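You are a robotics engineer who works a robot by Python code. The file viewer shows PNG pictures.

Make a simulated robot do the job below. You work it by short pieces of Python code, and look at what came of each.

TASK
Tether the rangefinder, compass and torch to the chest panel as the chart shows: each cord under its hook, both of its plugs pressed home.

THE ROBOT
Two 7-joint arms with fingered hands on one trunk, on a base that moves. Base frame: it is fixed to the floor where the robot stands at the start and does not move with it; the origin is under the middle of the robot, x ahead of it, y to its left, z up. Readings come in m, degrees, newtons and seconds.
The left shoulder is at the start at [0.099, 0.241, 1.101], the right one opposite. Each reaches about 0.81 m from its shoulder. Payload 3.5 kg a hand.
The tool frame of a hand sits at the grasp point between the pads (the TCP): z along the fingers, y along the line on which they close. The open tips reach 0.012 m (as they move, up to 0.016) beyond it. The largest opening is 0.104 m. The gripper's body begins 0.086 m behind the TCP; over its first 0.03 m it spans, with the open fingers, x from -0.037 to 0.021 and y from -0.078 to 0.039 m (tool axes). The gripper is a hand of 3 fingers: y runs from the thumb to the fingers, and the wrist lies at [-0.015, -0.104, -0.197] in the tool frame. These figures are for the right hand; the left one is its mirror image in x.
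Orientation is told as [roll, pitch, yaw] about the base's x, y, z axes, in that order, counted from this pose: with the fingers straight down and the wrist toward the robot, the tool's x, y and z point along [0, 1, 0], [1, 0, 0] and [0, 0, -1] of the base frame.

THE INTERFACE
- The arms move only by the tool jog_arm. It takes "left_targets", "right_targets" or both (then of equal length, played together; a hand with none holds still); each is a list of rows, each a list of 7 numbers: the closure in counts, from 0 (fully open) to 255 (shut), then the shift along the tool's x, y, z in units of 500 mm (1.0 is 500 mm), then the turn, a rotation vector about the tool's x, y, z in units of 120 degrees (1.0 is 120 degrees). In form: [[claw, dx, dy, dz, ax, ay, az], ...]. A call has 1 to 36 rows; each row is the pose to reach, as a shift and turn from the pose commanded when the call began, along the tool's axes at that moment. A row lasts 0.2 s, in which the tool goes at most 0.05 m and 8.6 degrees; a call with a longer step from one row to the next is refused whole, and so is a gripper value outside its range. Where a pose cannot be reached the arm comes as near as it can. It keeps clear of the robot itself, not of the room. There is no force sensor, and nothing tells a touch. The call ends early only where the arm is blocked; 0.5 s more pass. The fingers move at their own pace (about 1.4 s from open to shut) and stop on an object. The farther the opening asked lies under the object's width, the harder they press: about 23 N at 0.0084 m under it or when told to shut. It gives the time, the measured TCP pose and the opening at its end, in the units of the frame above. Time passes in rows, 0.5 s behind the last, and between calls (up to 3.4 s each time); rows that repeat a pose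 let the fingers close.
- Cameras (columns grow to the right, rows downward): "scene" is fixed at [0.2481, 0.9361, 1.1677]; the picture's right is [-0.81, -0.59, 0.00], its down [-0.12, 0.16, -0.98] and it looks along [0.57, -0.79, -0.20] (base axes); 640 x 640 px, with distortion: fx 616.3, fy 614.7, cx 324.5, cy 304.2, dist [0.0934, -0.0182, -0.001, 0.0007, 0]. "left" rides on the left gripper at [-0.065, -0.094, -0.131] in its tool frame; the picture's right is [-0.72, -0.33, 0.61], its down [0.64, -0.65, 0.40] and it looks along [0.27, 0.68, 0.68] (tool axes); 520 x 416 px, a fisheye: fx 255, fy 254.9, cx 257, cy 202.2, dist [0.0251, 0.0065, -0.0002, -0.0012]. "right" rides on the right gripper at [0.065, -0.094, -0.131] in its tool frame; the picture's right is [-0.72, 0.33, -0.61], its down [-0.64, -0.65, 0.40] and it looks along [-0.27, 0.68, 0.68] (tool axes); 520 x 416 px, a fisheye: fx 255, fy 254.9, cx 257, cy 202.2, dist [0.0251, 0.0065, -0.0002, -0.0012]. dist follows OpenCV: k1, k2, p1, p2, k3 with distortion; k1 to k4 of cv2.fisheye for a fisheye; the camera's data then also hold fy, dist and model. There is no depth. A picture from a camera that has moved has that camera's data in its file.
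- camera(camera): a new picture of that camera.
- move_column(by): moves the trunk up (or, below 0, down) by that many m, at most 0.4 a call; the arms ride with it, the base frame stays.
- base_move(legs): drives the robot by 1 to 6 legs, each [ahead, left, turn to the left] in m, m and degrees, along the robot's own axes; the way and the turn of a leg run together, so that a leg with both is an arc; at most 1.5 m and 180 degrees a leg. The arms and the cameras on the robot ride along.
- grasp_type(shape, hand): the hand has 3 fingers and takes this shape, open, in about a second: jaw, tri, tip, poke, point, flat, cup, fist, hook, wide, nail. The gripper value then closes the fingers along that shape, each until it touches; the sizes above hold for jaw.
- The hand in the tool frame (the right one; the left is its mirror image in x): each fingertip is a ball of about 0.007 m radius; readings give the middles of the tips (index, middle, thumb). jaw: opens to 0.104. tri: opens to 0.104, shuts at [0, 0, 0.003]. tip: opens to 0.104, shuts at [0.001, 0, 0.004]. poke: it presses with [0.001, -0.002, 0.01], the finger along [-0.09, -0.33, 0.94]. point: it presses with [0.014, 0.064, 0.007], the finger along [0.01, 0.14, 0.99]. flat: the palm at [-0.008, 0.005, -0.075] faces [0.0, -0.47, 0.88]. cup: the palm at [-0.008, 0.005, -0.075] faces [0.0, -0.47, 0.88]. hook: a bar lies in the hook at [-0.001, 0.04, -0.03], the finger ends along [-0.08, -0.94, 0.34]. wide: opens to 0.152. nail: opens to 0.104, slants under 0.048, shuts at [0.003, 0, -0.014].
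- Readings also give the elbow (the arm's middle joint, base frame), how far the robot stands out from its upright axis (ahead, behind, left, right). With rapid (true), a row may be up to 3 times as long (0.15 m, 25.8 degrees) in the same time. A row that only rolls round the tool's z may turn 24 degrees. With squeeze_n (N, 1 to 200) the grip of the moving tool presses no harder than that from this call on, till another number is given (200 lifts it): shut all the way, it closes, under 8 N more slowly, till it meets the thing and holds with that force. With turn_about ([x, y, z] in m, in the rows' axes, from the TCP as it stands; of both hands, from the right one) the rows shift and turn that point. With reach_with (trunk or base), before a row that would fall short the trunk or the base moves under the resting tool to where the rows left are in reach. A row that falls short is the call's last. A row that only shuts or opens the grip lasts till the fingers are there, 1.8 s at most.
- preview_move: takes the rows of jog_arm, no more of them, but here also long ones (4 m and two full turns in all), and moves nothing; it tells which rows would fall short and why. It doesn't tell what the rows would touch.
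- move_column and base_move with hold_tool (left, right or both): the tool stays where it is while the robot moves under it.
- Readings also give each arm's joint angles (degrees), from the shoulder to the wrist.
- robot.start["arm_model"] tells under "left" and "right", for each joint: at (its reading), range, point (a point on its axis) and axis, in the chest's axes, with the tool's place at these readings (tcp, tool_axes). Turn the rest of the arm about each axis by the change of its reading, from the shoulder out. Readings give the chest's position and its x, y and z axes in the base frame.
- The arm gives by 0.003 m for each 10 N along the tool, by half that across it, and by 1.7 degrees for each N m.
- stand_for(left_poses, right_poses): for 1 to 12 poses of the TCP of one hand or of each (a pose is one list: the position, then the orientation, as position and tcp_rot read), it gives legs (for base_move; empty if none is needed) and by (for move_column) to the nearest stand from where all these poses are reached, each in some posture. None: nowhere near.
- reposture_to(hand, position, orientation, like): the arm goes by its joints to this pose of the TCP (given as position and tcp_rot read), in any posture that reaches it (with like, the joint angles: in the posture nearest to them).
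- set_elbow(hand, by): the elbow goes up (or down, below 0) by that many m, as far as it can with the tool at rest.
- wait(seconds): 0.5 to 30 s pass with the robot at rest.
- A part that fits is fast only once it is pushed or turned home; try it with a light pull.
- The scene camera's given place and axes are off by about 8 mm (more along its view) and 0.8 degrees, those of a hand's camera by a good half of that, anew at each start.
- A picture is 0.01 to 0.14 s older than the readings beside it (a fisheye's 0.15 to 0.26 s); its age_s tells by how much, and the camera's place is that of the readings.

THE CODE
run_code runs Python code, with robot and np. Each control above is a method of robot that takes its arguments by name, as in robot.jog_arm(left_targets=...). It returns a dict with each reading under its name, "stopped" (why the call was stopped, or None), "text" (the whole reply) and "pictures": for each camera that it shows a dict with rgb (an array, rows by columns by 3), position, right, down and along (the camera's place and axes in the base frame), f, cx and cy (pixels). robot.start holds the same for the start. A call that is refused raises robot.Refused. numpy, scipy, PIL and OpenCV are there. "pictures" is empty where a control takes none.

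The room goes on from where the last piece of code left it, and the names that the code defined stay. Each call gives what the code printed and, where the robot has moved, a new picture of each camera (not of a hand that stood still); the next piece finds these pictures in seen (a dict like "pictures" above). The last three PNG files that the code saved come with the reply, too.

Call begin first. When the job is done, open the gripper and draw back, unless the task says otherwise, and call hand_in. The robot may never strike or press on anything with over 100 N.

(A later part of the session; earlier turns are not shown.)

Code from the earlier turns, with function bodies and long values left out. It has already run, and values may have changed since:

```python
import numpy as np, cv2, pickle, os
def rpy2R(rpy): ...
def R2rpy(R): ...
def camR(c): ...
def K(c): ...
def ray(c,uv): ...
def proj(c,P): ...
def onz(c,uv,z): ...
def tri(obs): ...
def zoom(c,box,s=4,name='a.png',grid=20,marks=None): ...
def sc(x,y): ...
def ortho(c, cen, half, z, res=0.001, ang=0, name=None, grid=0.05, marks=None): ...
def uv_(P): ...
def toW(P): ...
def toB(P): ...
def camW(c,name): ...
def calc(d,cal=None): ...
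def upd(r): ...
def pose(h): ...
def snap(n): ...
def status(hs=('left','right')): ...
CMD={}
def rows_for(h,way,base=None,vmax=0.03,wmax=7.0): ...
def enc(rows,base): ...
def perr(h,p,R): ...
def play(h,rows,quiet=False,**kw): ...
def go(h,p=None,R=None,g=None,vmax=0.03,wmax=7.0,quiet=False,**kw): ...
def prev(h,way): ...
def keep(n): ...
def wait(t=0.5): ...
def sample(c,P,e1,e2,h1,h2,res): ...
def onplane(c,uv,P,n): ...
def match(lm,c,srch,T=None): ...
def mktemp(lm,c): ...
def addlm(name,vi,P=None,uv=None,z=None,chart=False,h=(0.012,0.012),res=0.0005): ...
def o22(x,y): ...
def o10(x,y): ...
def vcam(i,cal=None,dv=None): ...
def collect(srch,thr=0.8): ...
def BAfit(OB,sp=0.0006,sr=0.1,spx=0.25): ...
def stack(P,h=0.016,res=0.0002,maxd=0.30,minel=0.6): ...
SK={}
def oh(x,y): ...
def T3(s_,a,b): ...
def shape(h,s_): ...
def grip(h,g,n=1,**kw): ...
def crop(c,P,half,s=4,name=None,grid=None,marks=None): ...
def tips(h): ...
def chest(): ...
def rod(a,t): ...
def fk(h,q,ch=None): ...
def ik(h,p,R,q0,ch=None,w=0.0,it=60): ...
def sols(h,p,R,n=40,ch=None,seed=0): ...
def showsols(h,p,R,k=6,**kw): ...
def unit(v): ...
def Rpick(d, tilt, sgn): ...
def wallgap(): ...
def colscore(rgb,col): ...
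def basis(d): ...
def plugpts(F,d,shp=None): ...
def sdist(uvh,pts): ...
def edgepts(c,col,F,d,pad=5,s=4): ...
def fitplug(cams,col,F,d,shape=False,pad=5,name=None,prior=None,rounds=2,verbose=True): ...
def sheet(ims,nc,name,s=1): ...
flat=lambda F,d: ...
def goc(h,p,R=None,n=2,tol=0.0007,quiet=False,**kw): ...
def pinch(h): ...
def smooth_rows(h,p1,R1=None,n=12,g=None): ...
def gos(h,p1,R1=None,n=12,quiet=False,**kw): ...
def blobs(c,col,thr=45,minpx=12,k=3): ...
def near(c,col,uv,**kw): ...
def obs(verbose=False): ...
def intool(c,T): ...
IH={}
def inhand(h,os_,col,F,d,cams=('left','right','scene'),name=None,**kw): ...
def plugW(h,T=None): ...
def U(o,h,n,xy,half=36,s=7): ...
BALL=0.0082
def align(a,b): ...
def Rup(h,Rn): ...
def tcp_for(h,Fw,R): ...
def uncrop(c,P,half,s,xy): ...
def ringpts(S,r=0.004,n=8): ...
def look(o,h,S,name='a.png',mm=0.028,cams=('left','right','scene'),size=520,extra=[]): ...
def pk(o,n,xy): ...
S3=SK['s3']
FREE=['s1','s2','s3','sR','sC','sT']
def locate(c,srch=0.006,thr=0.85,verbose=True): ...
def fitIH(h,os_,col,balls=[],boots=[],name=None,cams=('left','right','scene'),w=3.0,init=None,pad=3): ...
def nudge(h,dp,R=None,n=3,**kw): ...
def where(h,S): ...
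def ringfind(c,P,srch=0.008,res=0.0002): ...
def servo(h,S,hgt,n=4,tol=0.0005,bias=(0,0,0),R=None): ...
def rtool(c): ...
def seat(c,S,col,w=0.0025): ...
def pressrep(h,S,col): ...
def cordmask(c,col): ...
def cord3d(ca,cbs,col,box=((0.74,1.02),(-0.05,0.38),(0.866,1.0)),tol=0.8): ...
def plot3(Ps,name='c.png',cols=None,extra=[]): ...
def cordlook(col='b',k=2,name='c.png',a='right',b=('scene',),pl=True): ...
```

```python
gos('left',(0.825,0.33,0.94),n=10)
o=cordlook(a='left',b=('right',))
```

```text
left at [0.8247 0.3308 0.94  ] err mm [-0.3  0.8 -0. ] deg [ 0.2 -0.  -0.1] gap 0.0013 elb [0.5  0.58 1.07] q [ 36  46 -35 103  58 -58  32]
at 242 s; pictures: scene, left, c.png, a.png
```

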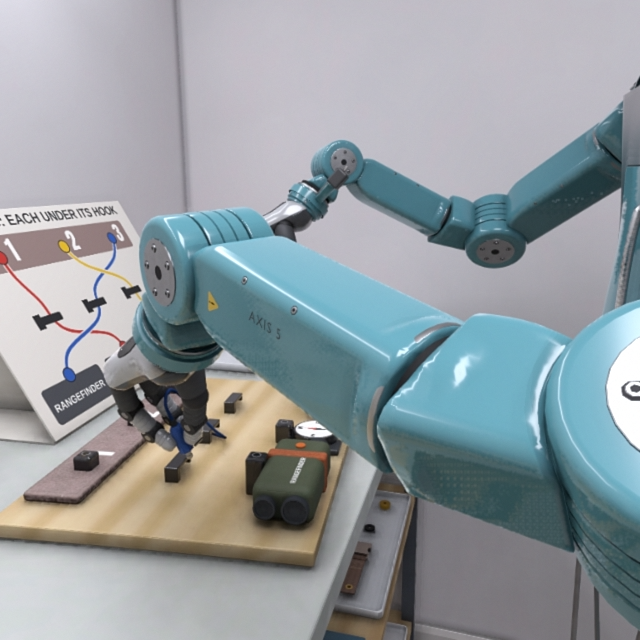

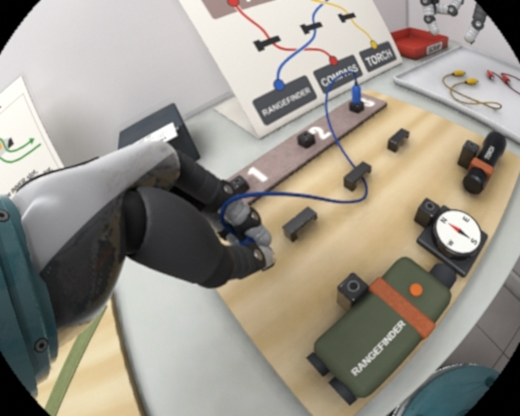

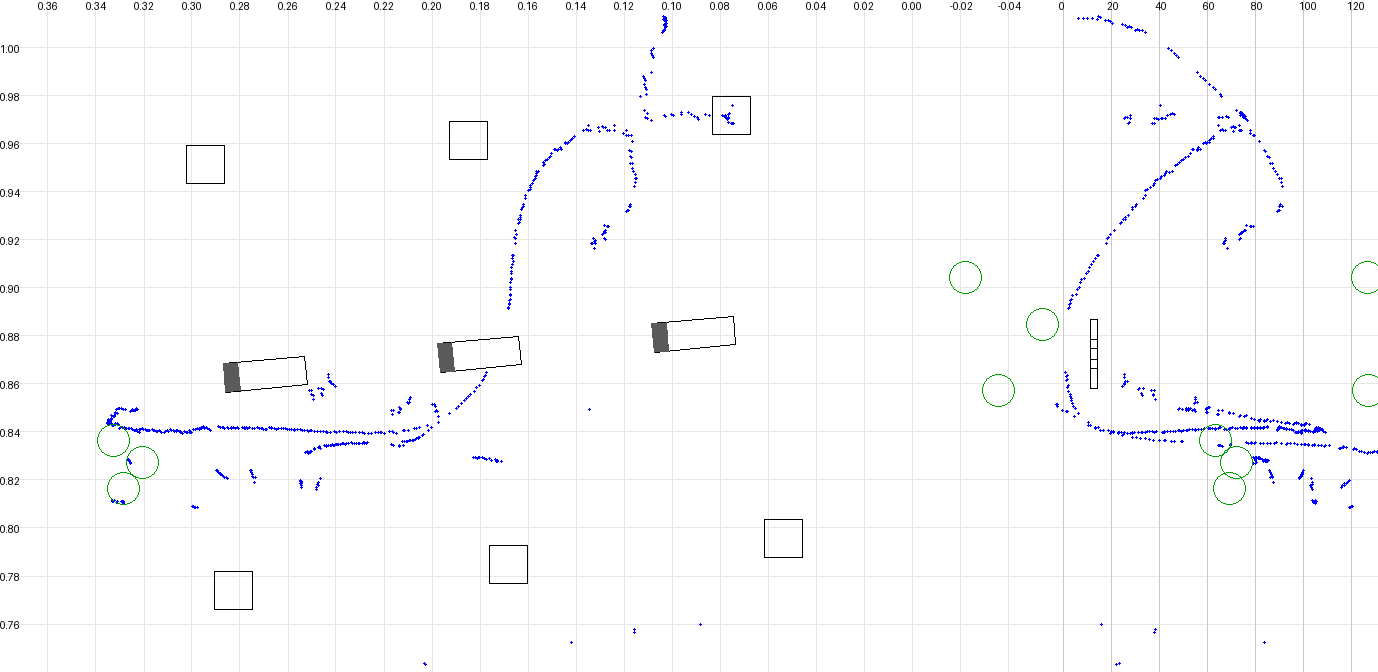

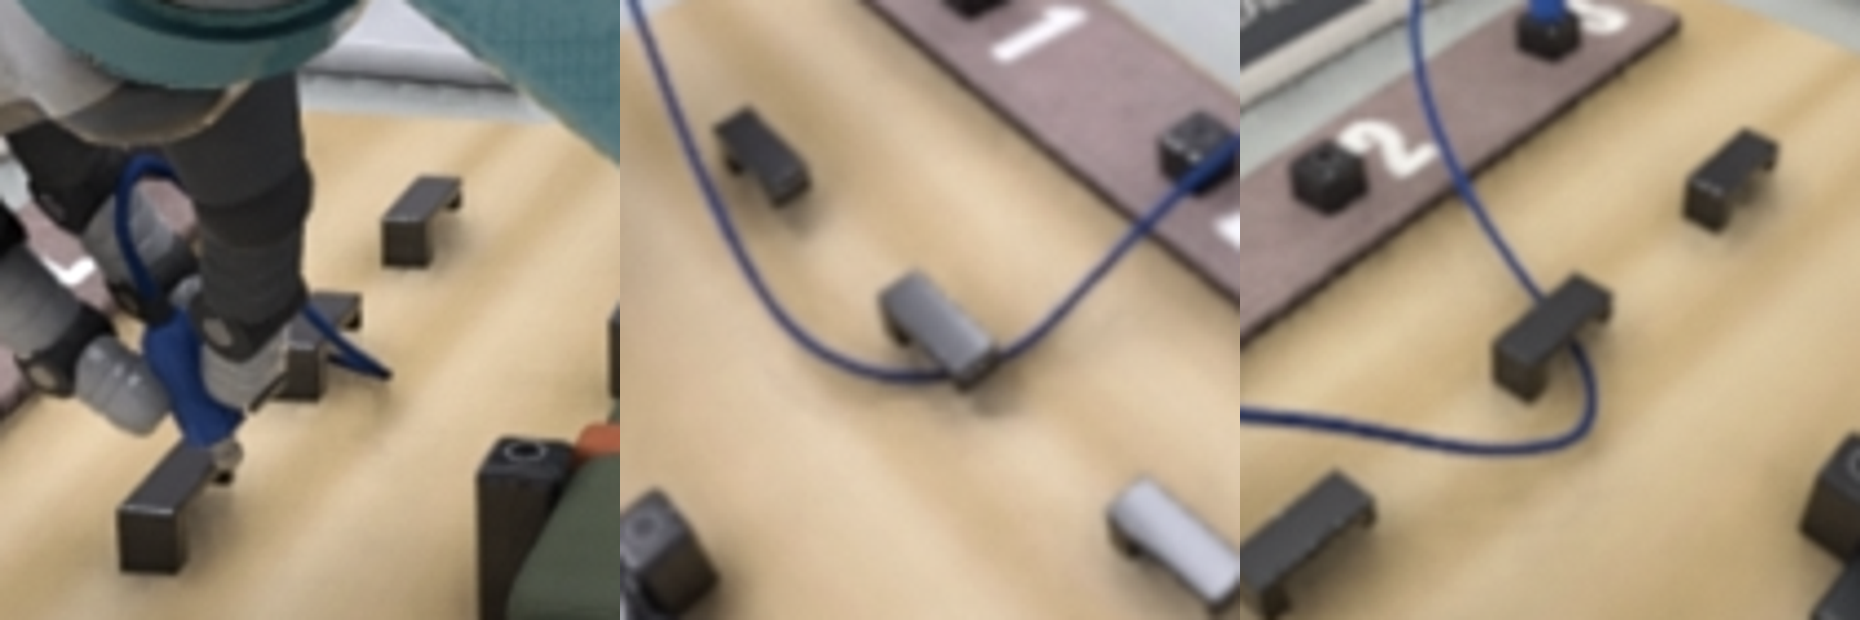

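```python
gos('left',(0.815,0.345,0.945),n=8)
SR=SK['sR']
RB_=Rup('left',rpy2R((-20,0,-10))); print(R2rpy(RB_))
pB=tcp_for('left',SR+[0,0,0.030],RB_); print(pB)
gos('left',pB+[0.01,0.03,0.015],n=8)
gos('left',pB,RB_,n=8)
gos('right',(0.80,0.11,0.985),rpy2R((10,-5,35)),n=14)
o5=obs(True); _=look(o5,'left',SR)
```

```text
left at [0.8158 0.3455 0.9443] err mm [ 0.8  0.5 -0.7] deg [ 0.2 -0.  -0.1] gap 0.0013 elb [0.49 0.6  1.08] q [ 34  49 -33 105  61 -58  31]
[-11.6972  -5.8024 -10.4215]
[0.7707 0.2839 0.9504]
left at [0.7826 0.3135 0.9661] err mm [ 2.  -0.5  0.7] deg [ 0.2 -0.  -0.1] gap 0.0013 elb [0.48 0.6  1.08] q [ 32  49 -33 117  54 -62  42]
left at [0.7721 0.2858 0.9496] err mm [ 1.4  1.9 -0.8] deg [ 0.2 -0.1 -0.3] gap 0.0013 elb [0.49 0.57 1.06] q [ 32  43 -41 124  30 -71  48]
right at [0.8022 0.1085 0.9846] err mm [ 2.2 -1.5 -0.4] deg [ 0.1 -0.  -0.3] gap 0.0355 elb [ 0.57 -0.2   1.05] q [ 46  21 -43 107  42 -76  22]
locate left 13 shift mm [-1.9 -0.5 -1.5] deg [ 0.07  0.05 -0.08] rms 0.39
locate right 7 shift mm [-1.4 -1.4 -0.3] deg [-0.02  0.04 -0.04] rms 0.7
at 251 s; pictures: scene, right, left, a.png
```

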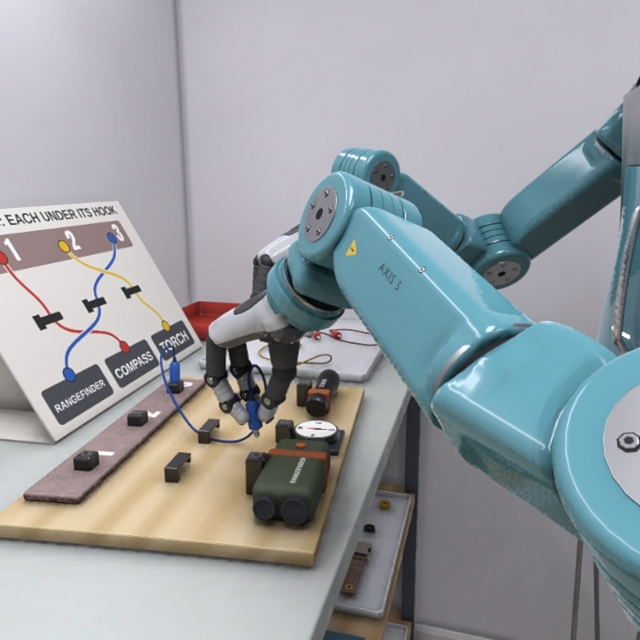

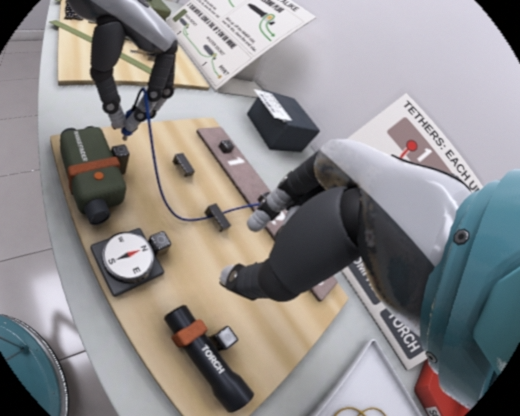

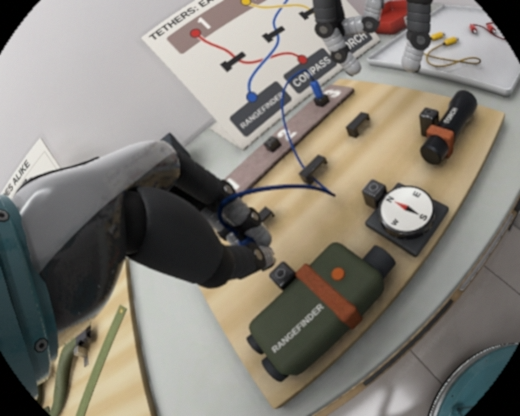

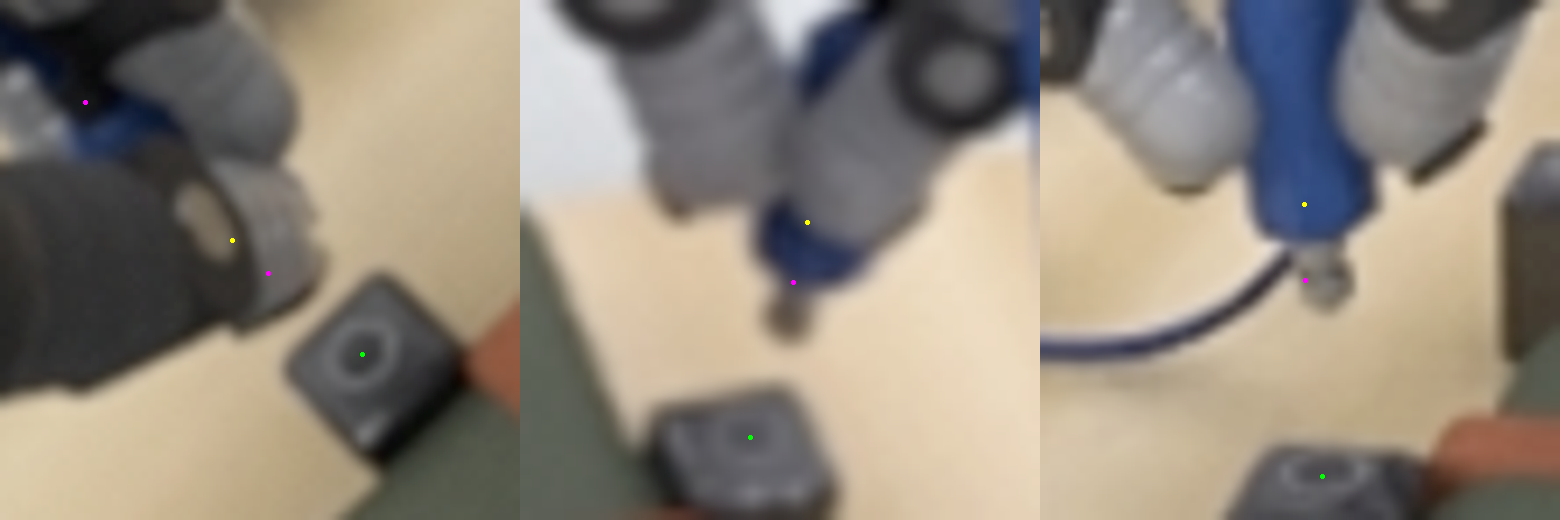

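```python
b_,e=tri([pk(o5,'right',(787,318)),pk(o5,'scene',(1326,285))]); print(b_-SR,e)
old=IH['left']
p,R=o5['Tleft']; rr=p+R@(old[0]-0.029*old[1]); d=unit(b_-rr)
fitIH('left',[o5],'b',balls=[(o5,pk(o5,'right',(787,318))),(o5,pk(o5,'scene',(1326,285)))],boots=[(o5,pk(o5,'left',(82,88)))],name='a.png',init=(R.T@(b_-BALL*d-p),R.T@d))
print(old,plugW('left',o5['Tleft']),o5['tipsleft']*1000)
```

```text
[ 0.0003 -0.0026  0.0197] [ 0.1 -0.   0.1  0. ]
plug b F [0.0002 0.0019 0.0176] d [ 0.113 -0.179  0.977] mid [-0.0012  0.0041  0.0054] n 1 med [0.8] 
pick res [ 0.  -0.3  0.2 -0.3  0.6  0.4  0. ]
(array([0.0025, 0.002 , 0.0157]), array([ 0.2017, -0.1011,  0.9742])) (array([0.7749, 0.2806, 0.933 ]), array([-0.0938, -0.0702, -0.9931])) [[-9.   4.4  3. ]
 [ 7.  11.2  5.3]
 [-2.4 -7.8  3. ]]
at 251 s; pictures: a.png
```

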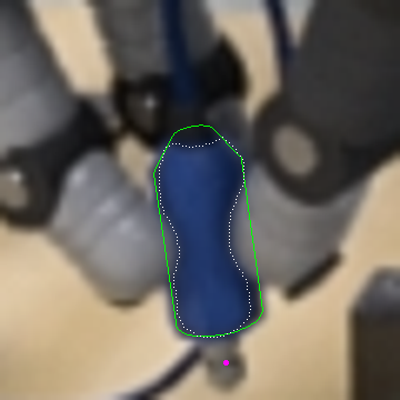

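```python
RB_=Rup('left',CMD['left'][1]); print(R2rpy(RB_))
F,d=plugW('left',CMD['left']); gos('left',tcp_for('left',F,RB_),RB_,n=4)
servo('left',SR,0.006,n=3)
o6=obs(); _=look(o6,'left',SR); print(o6['tipsleft']*1000)
```

```text
[ -6.5804 -10.326  -11.1403]
left at [0.7707 0.2832 0.9498] err mm [ 1.7  0.5 -0.4] deg [ 0.3 -0.1 -0. ] gap 0.0013 elb [0.49 0.57 1.05] q [ 31  43 -44 128  20 -72  50]
ball-S mm [ 0.7 -2.9 20.5] F-S [ 0.6 -2.9 28.7] d [ 0.002  0.001 -1.   ] lm 14 read [ 1.3 -2.  28.1] gap 0.0013
ball-S mm [1.3 0.  5.7] F-S [ 1.3  0.  13.9] d [ 0.002  0.001 -1.   ] lm 14 read [ 0.9  1.1 11.5] gap 0.0013
ball-S mm [ 0.6 -0.2  4.9] F-S [ 0.6 -0.2 13.1] d [ 0.002  0.001 -1.   ] lm 14 read [-0.8 -1.  13. ] gap 0.0013
ball-S mm [-0.3 -0.4  5.8] F-S [-0.3 -0.4 14. ] d [ 0.003  0.001 -1.   ] lm 14 read [-1.1 -0.  13.6] gap 0.0013
[[-9.   4.4  3. ]
 [ 7.  11.2  5.3]
 [-2.4 -7.8  3. ]]
at 254 s; pictures: scene, left, a.png
```

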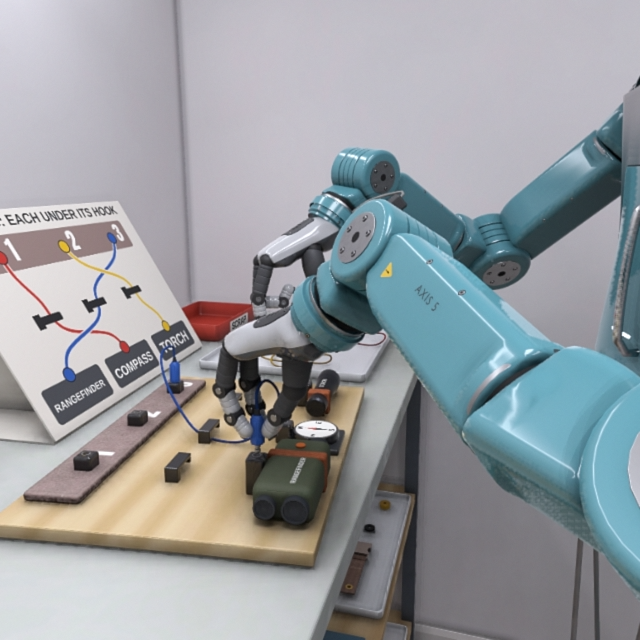

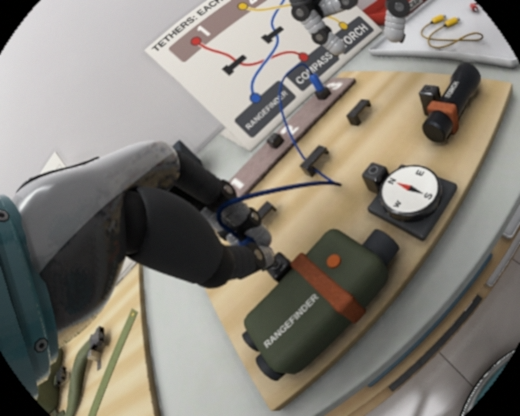

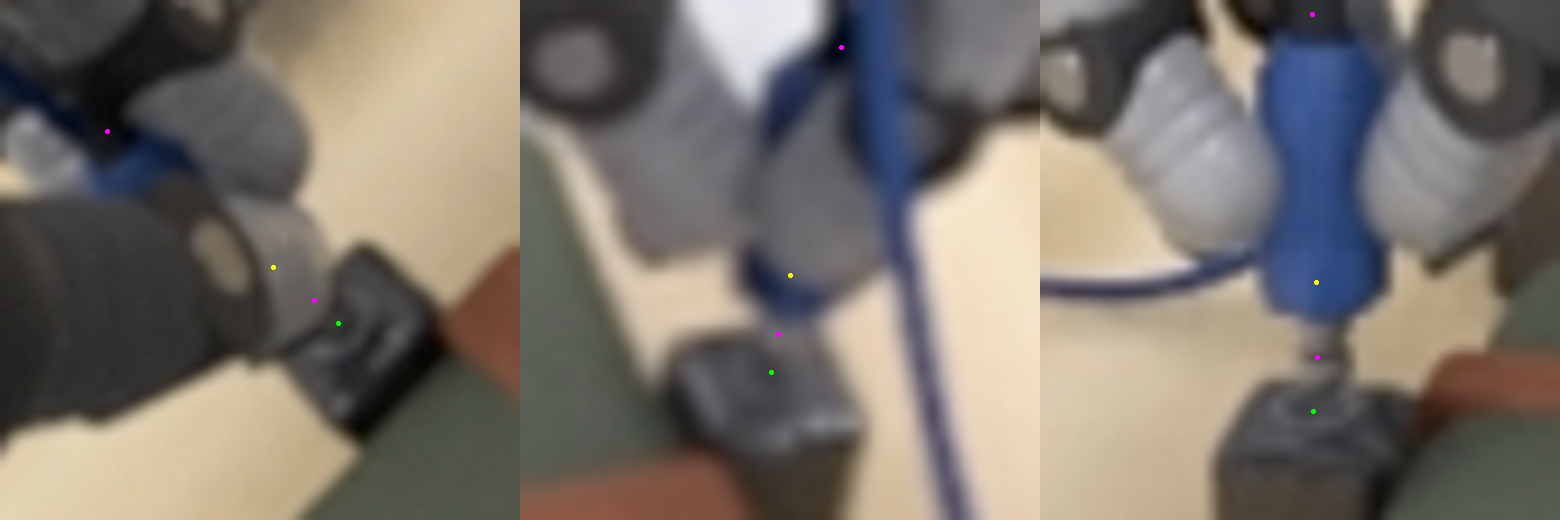

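```python
b_,e=tri([pk(o6,'right',(787,342)),pk(o6,'scene',(1326,362))]); print((b_-SR)*1000,e)
F,d=plugW('left',o6['Tleft']); off=b_-(F+BALL*d); print(off*1000)
IH['left']=(IH['left'][0]+0.7*o6['Tleft'][1].T@off,IH['left'][1])
servo('left',SR,0.004,n=2)
ims=[]
for i in range(3):
    nudge('left',(0,0,-0.0025),n=2); o=obs(); F,d=plugW('left',o['Tleft']); print(np.round((F-SR)*1000,1),np.round(o['tipsleft']*1000,1).tolist(),seat(o['scene'],SR,'b')); ims+=look(o,'left',SR,None,size=420)
sheet(ims,3,'a.png')
```

```text
[-0.3268 -1.4076  5.1452] [-0.7  0.3 -0.6 -0.3]
[-0.0061 -0.9625 -0.6572]
ball-S mm [-0.4 -1.1  5.4] F-S [-0.4 -1.1 13.6] d [ 0.003  0.001 -1.   ] lm 14 read [-1.1 -0.7 13.2] gap 0.0013
ball-S mm [-0.7  0.1  5.3] F-S [-0.7  0.1 13.5] d [ 0.002  0.001 -1.   ] lm 14 read [-0.3  2.3 12.7] gap 0.0013
ball-S mm [-0.4  1.   5.1] F-S [-0.4  1.  13.3] d [ 0.003  0.001 -1.   ] lm 14 read [-0.8  1.7 12.8] gap 0.0013
[-0.4  1.3 10.8] [[-9.0, 4.4, 3.0], [7.0, 11.2, 5.3], [-2.4, -7.8, 3.0]] (np.float64(6.8), np.float64(36.6))
[-0.9  1.1  8.9] [[-9.2, 6.5, 3.1], [9.2, 11.2, 4.3], [-3.5, -6.7, 2.7]] (np.float64(5.6), np.float64(35.0))
[-0.8  1.   7.6] [[-9.2, 6.5, 3.1], [10.1, 10.8, 5.5], [-3.2, -6.3, 2.5]] (np.float64(4.4), np.float64(34.2))
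at 258 s; pictures: scene, left, a.png
```

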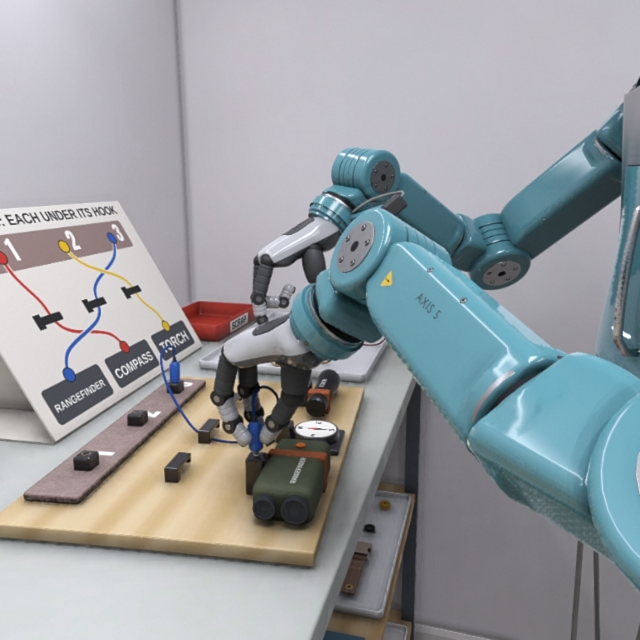

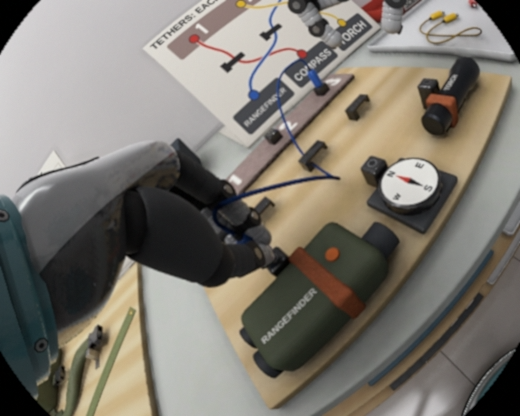

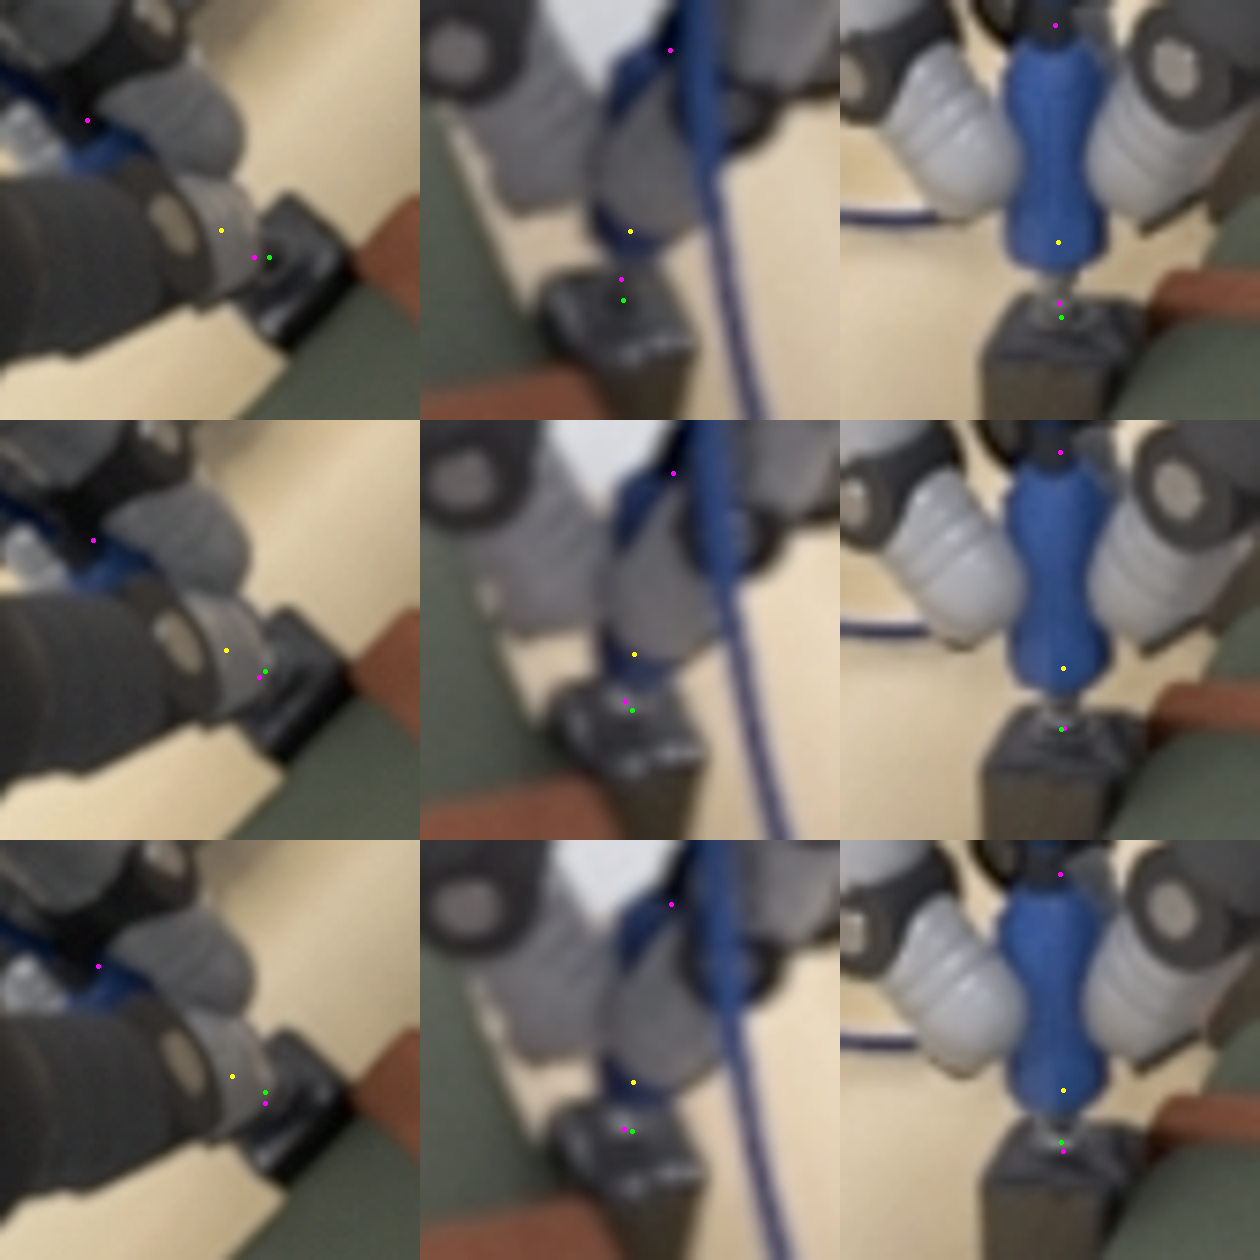

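```python
ims=[]
for i in range(4):
    nudge('left',(0.0002,-0.0002,-0.0025),n=2); pressrep('left',SR,'b')
o=obs(); _=look(o,'left',SR)
```

```text
[-0.6  0.6  5.4] cmd [-1.5  0.4  2.5] [[-9.2, 6.5, 3.1], [10.1, 10.8, 5.5], [-3.2, -6.3, 2.5]] [2.8, 32.8]
[-0.3  0.2  4.4] cmd [-1.3  0.2 -0. ] [[-9.2, 6.5, 3.1], [10.2, 10.9, 3.6], [-2.9, -5.4, 2.2]] [1.6, 31.8]
[0.  0.1 3.2] cmd [-1.1  0.  -2.5] [[-9.2, 6.5, 3.1], [10.2, 10.9, 3.6], [-2.9, -5.4, 2.2]] [1.6, 32.0]
[-0.4 -0.3  1.6] cmd [-0.9 -0.2 -5. ] [[-9.0, 5.0, 2.1], [10.2, 10.9, 3.6], [-3.1, -5.0, 2.2]] [0.8, 30.6]
at 261 s; pictures: scene, left, a.png
```

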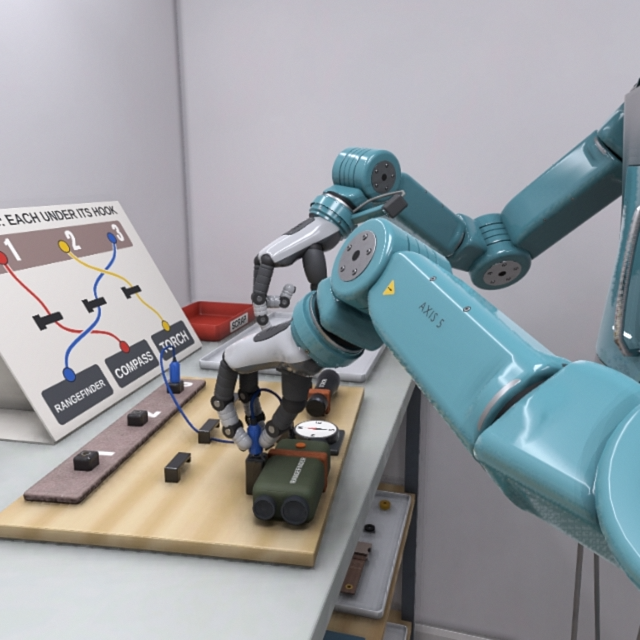

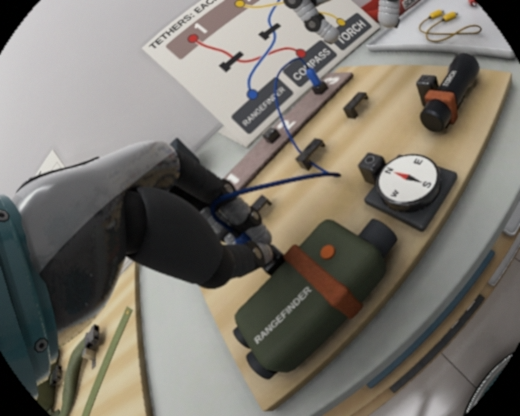

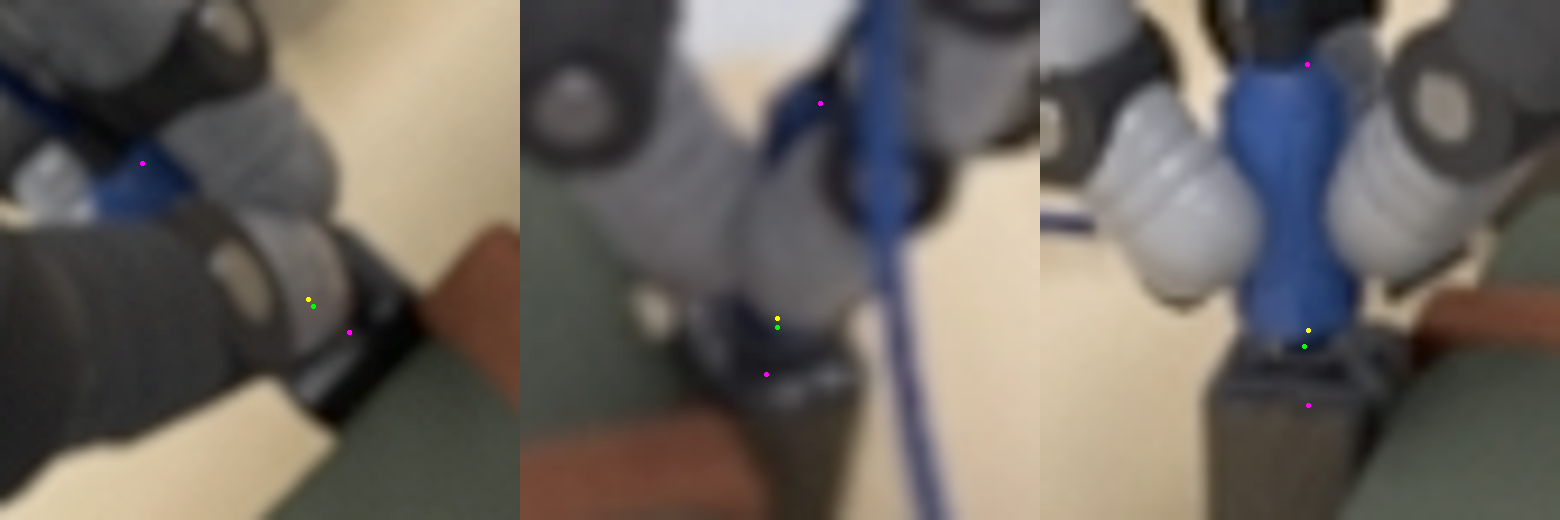

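```python
rr,e=tri([pk(o,'left',(105,135)),pk(o,'scene',(1281,52))]); print((rr-SR)*1000,e)
zoom(o['left'],(215,215,295,285),10,'a.png',10,marks=proj(o['left'],SR+np.array([[0,0,z] for z in(0,0.029,0.033)])))
crop(o['scene'],SR+[0,0,0.015],36,10,'b.png',10,marks=SR+np.array([[0,0,z] for z in(0,0.029,0.033)]))
crop(o['right'],SR+[0,0,0.015],24,14,'c.png',10,marks=SR+np.array([[0,0,z] for z in(0,0.029,0.033)]))
```

```text
[ 2.4556  0.6127 33.1445] [ 0.6  0.7 -0.7 -1.1]
at 261 s; pictures: a.png, b.png, c.png
```

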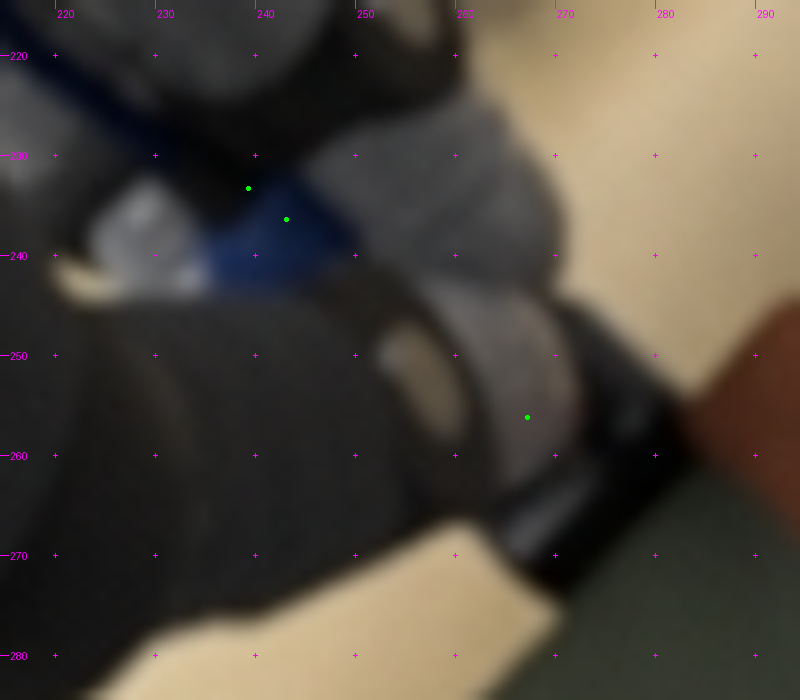

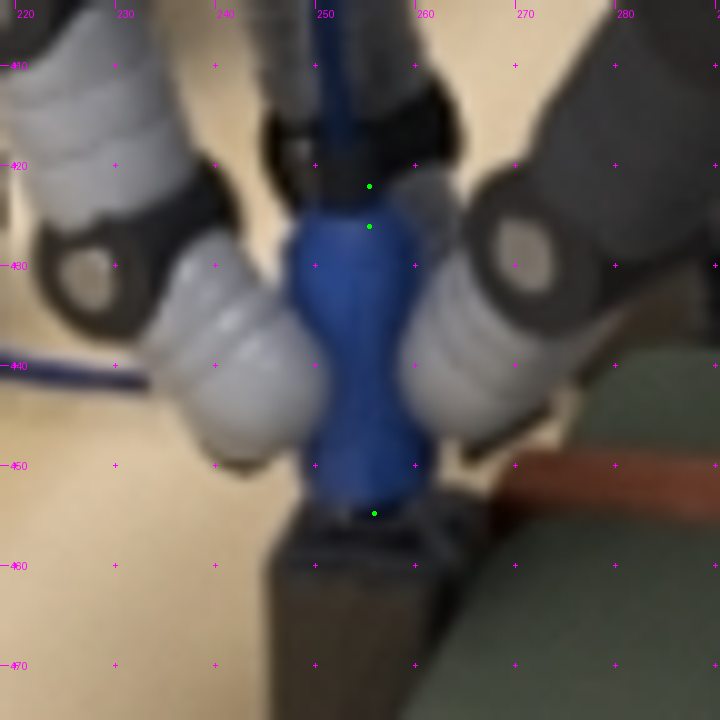

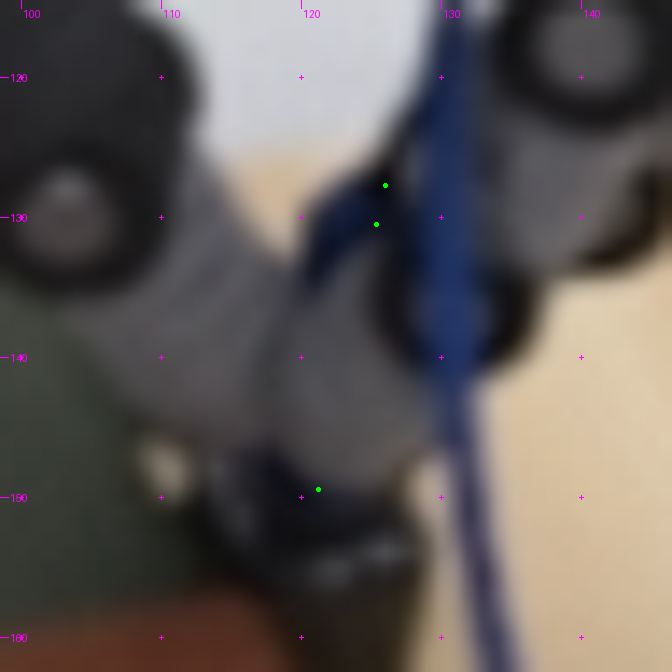

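```python
nudge('left',(-0.0012,-0.0010,0),n=2); pressrep('left',SR,'b')
for i in range(3):
    nudge('left',(0,0,-0.0015),n=2); pressrep('left',SR,'b')
o=obs(); _=look(o,'left',SR)
```

```text
[-0.6 -0.5 -0.3] cmd [-2.1 -1.2 -5. ] [[-8.2, 4.2, 3.1], [10.2, 10.9, 3.6], [-2.4, -5.6, 3.1]] [-2.6, 27.4]
[-0.5 -0.6 -1.5] cmd [-2.1 -1.2 -6.5] [[-8.2, 4.2, 3.1], [10.2, 10.9, 3.6], [-2.4, -5.6, 3.1]] [-3.0, 27.2]
[-0.4 -0.8 -1.9] cmd [-2.1 -1.2 -8. ] [[-8.2, 4.2, 3.1], [10.2, 10.9, 3.6], [-2.4, -5.6, 3.1]] [-3.0, 27.2]
[-0.3 -1.  -2.1] cmd [-2.1 -1.2 -9.5] [[-8.2, 4.2, 3.1], [10.2, 10.9, 3.6], [-2.4, -5.6, 3.1]] [-3.0, 27.2]
at 263 s; pictures: scene, left, a.png
```

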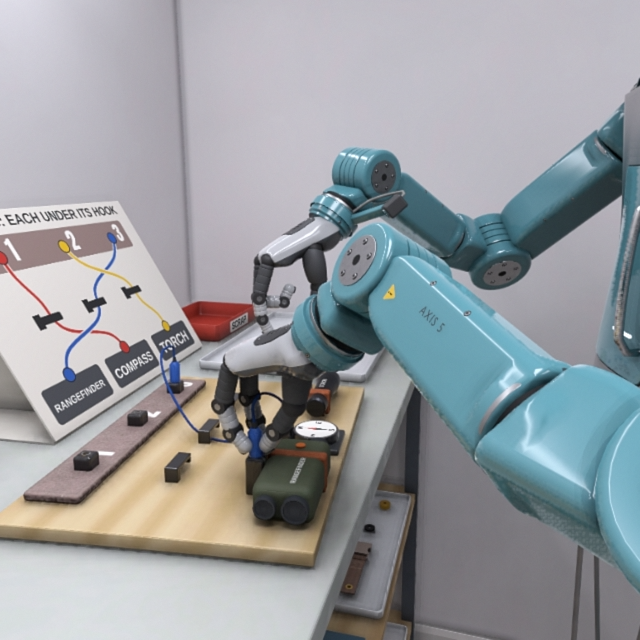

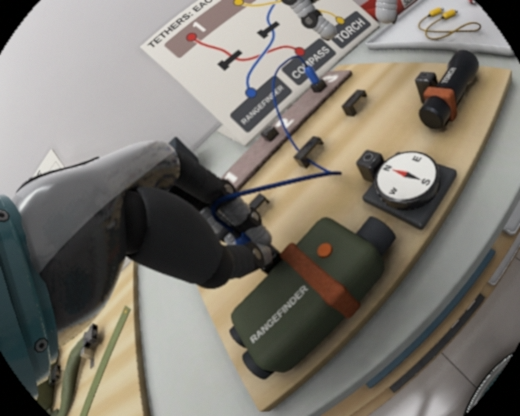

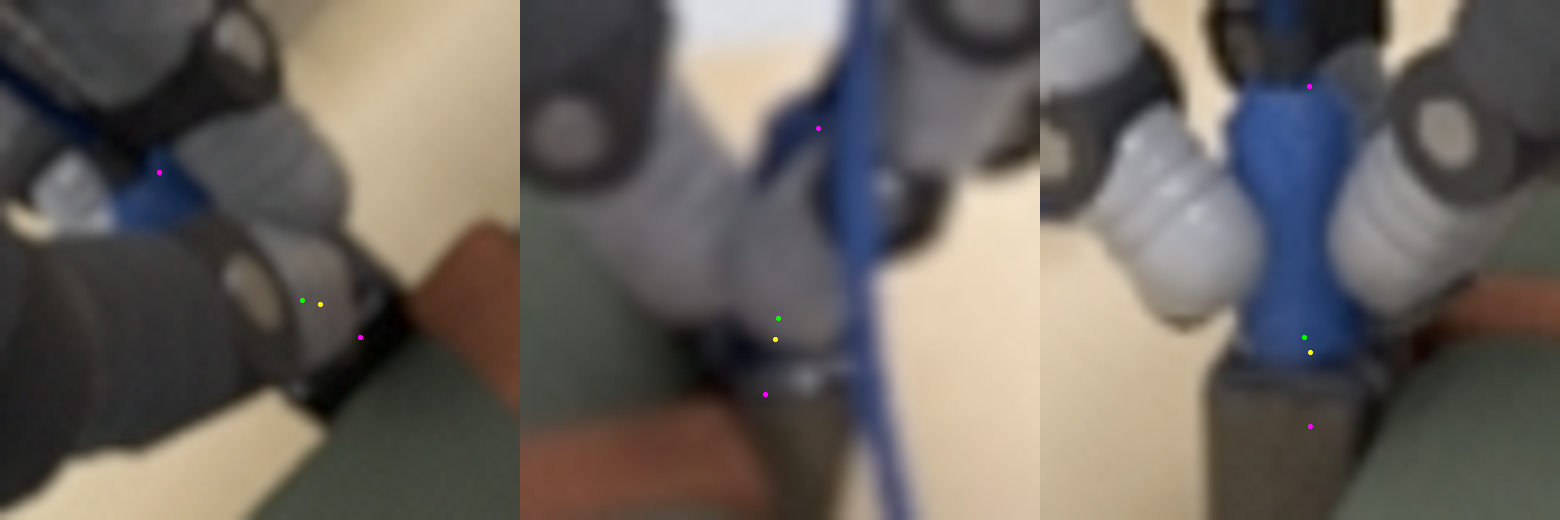

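```python
for dz in(0.005,0.003,0.002):
    nudge('left',(0,0,dz),n=2); pressrep('left',SR,'b')
nudge('left',(0,0,-0.002),n=2)
grip('left',195,1)
p,R=CMD['left']
gos('left',p+[0,0.004,0.012],n=4)
grip('left',150,1)
gos('left',p+[0,0.06,0.035],n=8)
gos('left',(0.76,0.38,1.05),rpy2R((-15,-10,-10)),n=8)
FREE.remove('sR')
o=cordlook(a='left',b=('right',)); print(seat(o['scene'],SR,'b'),seat(o['scene'],S3,'b'))
```

```text
[-0.9 -1.  -1.6] cmd [-2.1 -1.2 -4.5] [[-8.2, 4.2, 2.8], [9.4, 12.0, 4.7], [-2.4, -5.6, 3.1]] [-2.8, 27.2]
[-1.4 -1.9 -1.4] cmd [-2.1 -1.2 -1.5] [[-8.3, 3.3, 3.2], [8.9, 12.8, 5.5], [-1.1, -6.3, 2.0]] [-3.0, 27.2]
[-1.6 -0.9 -0.5] cmd [-2.1 -1.2  0.5] [[-8.6, 1.5, 3.0], [7.9, 13.2, 5.3], [0.6, -7.0, 2.8]] [-3.2, 27.2]
left g 195 gap 0.0264 tips [[-9.4, 21.1, 4.2], [7.7, 20.2, 3.9], [-0.3, -20.4, 3.1]]
left at [0.7685 0.2891 0.9324] err mm [ 1.2  0.3 -0.2] deg [ 0.5 -0.1  0. ] gap 0.0258 elb [0.47 0.57 1.05] q [ 29  44 -44 126  19 -69  50]
left g 150 gap 0.0428 tips [[-9.0, 29.2, 3.7], [8.0, 27.9, 4.1], [0.3, -30.1, 3.5]]
left at [0.7681 0.3446 0.9557] err mm [ 0.8 -0.3  0.1] deg [ 0.5 -0.1  0. ] gap 0.0432 elb [0.46 0.61 1.09] q [ 27  55 -38 129  29 -63  48]
left at [0.7588 0.3826 1.0493] err mm [-1.2  2.6 -0.7] deg [0.4 0.1 0.1] gap 0.0432 elb [0.44 0.66 1.16] q [ 31  70 -27 132  56 -57  47]
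(np.float64(-2.4), np.float64(27.2)) (np.float64(-1.4), np.float64(27.8))
at 273 s; pictures: scene, left, c.png, a.png
```

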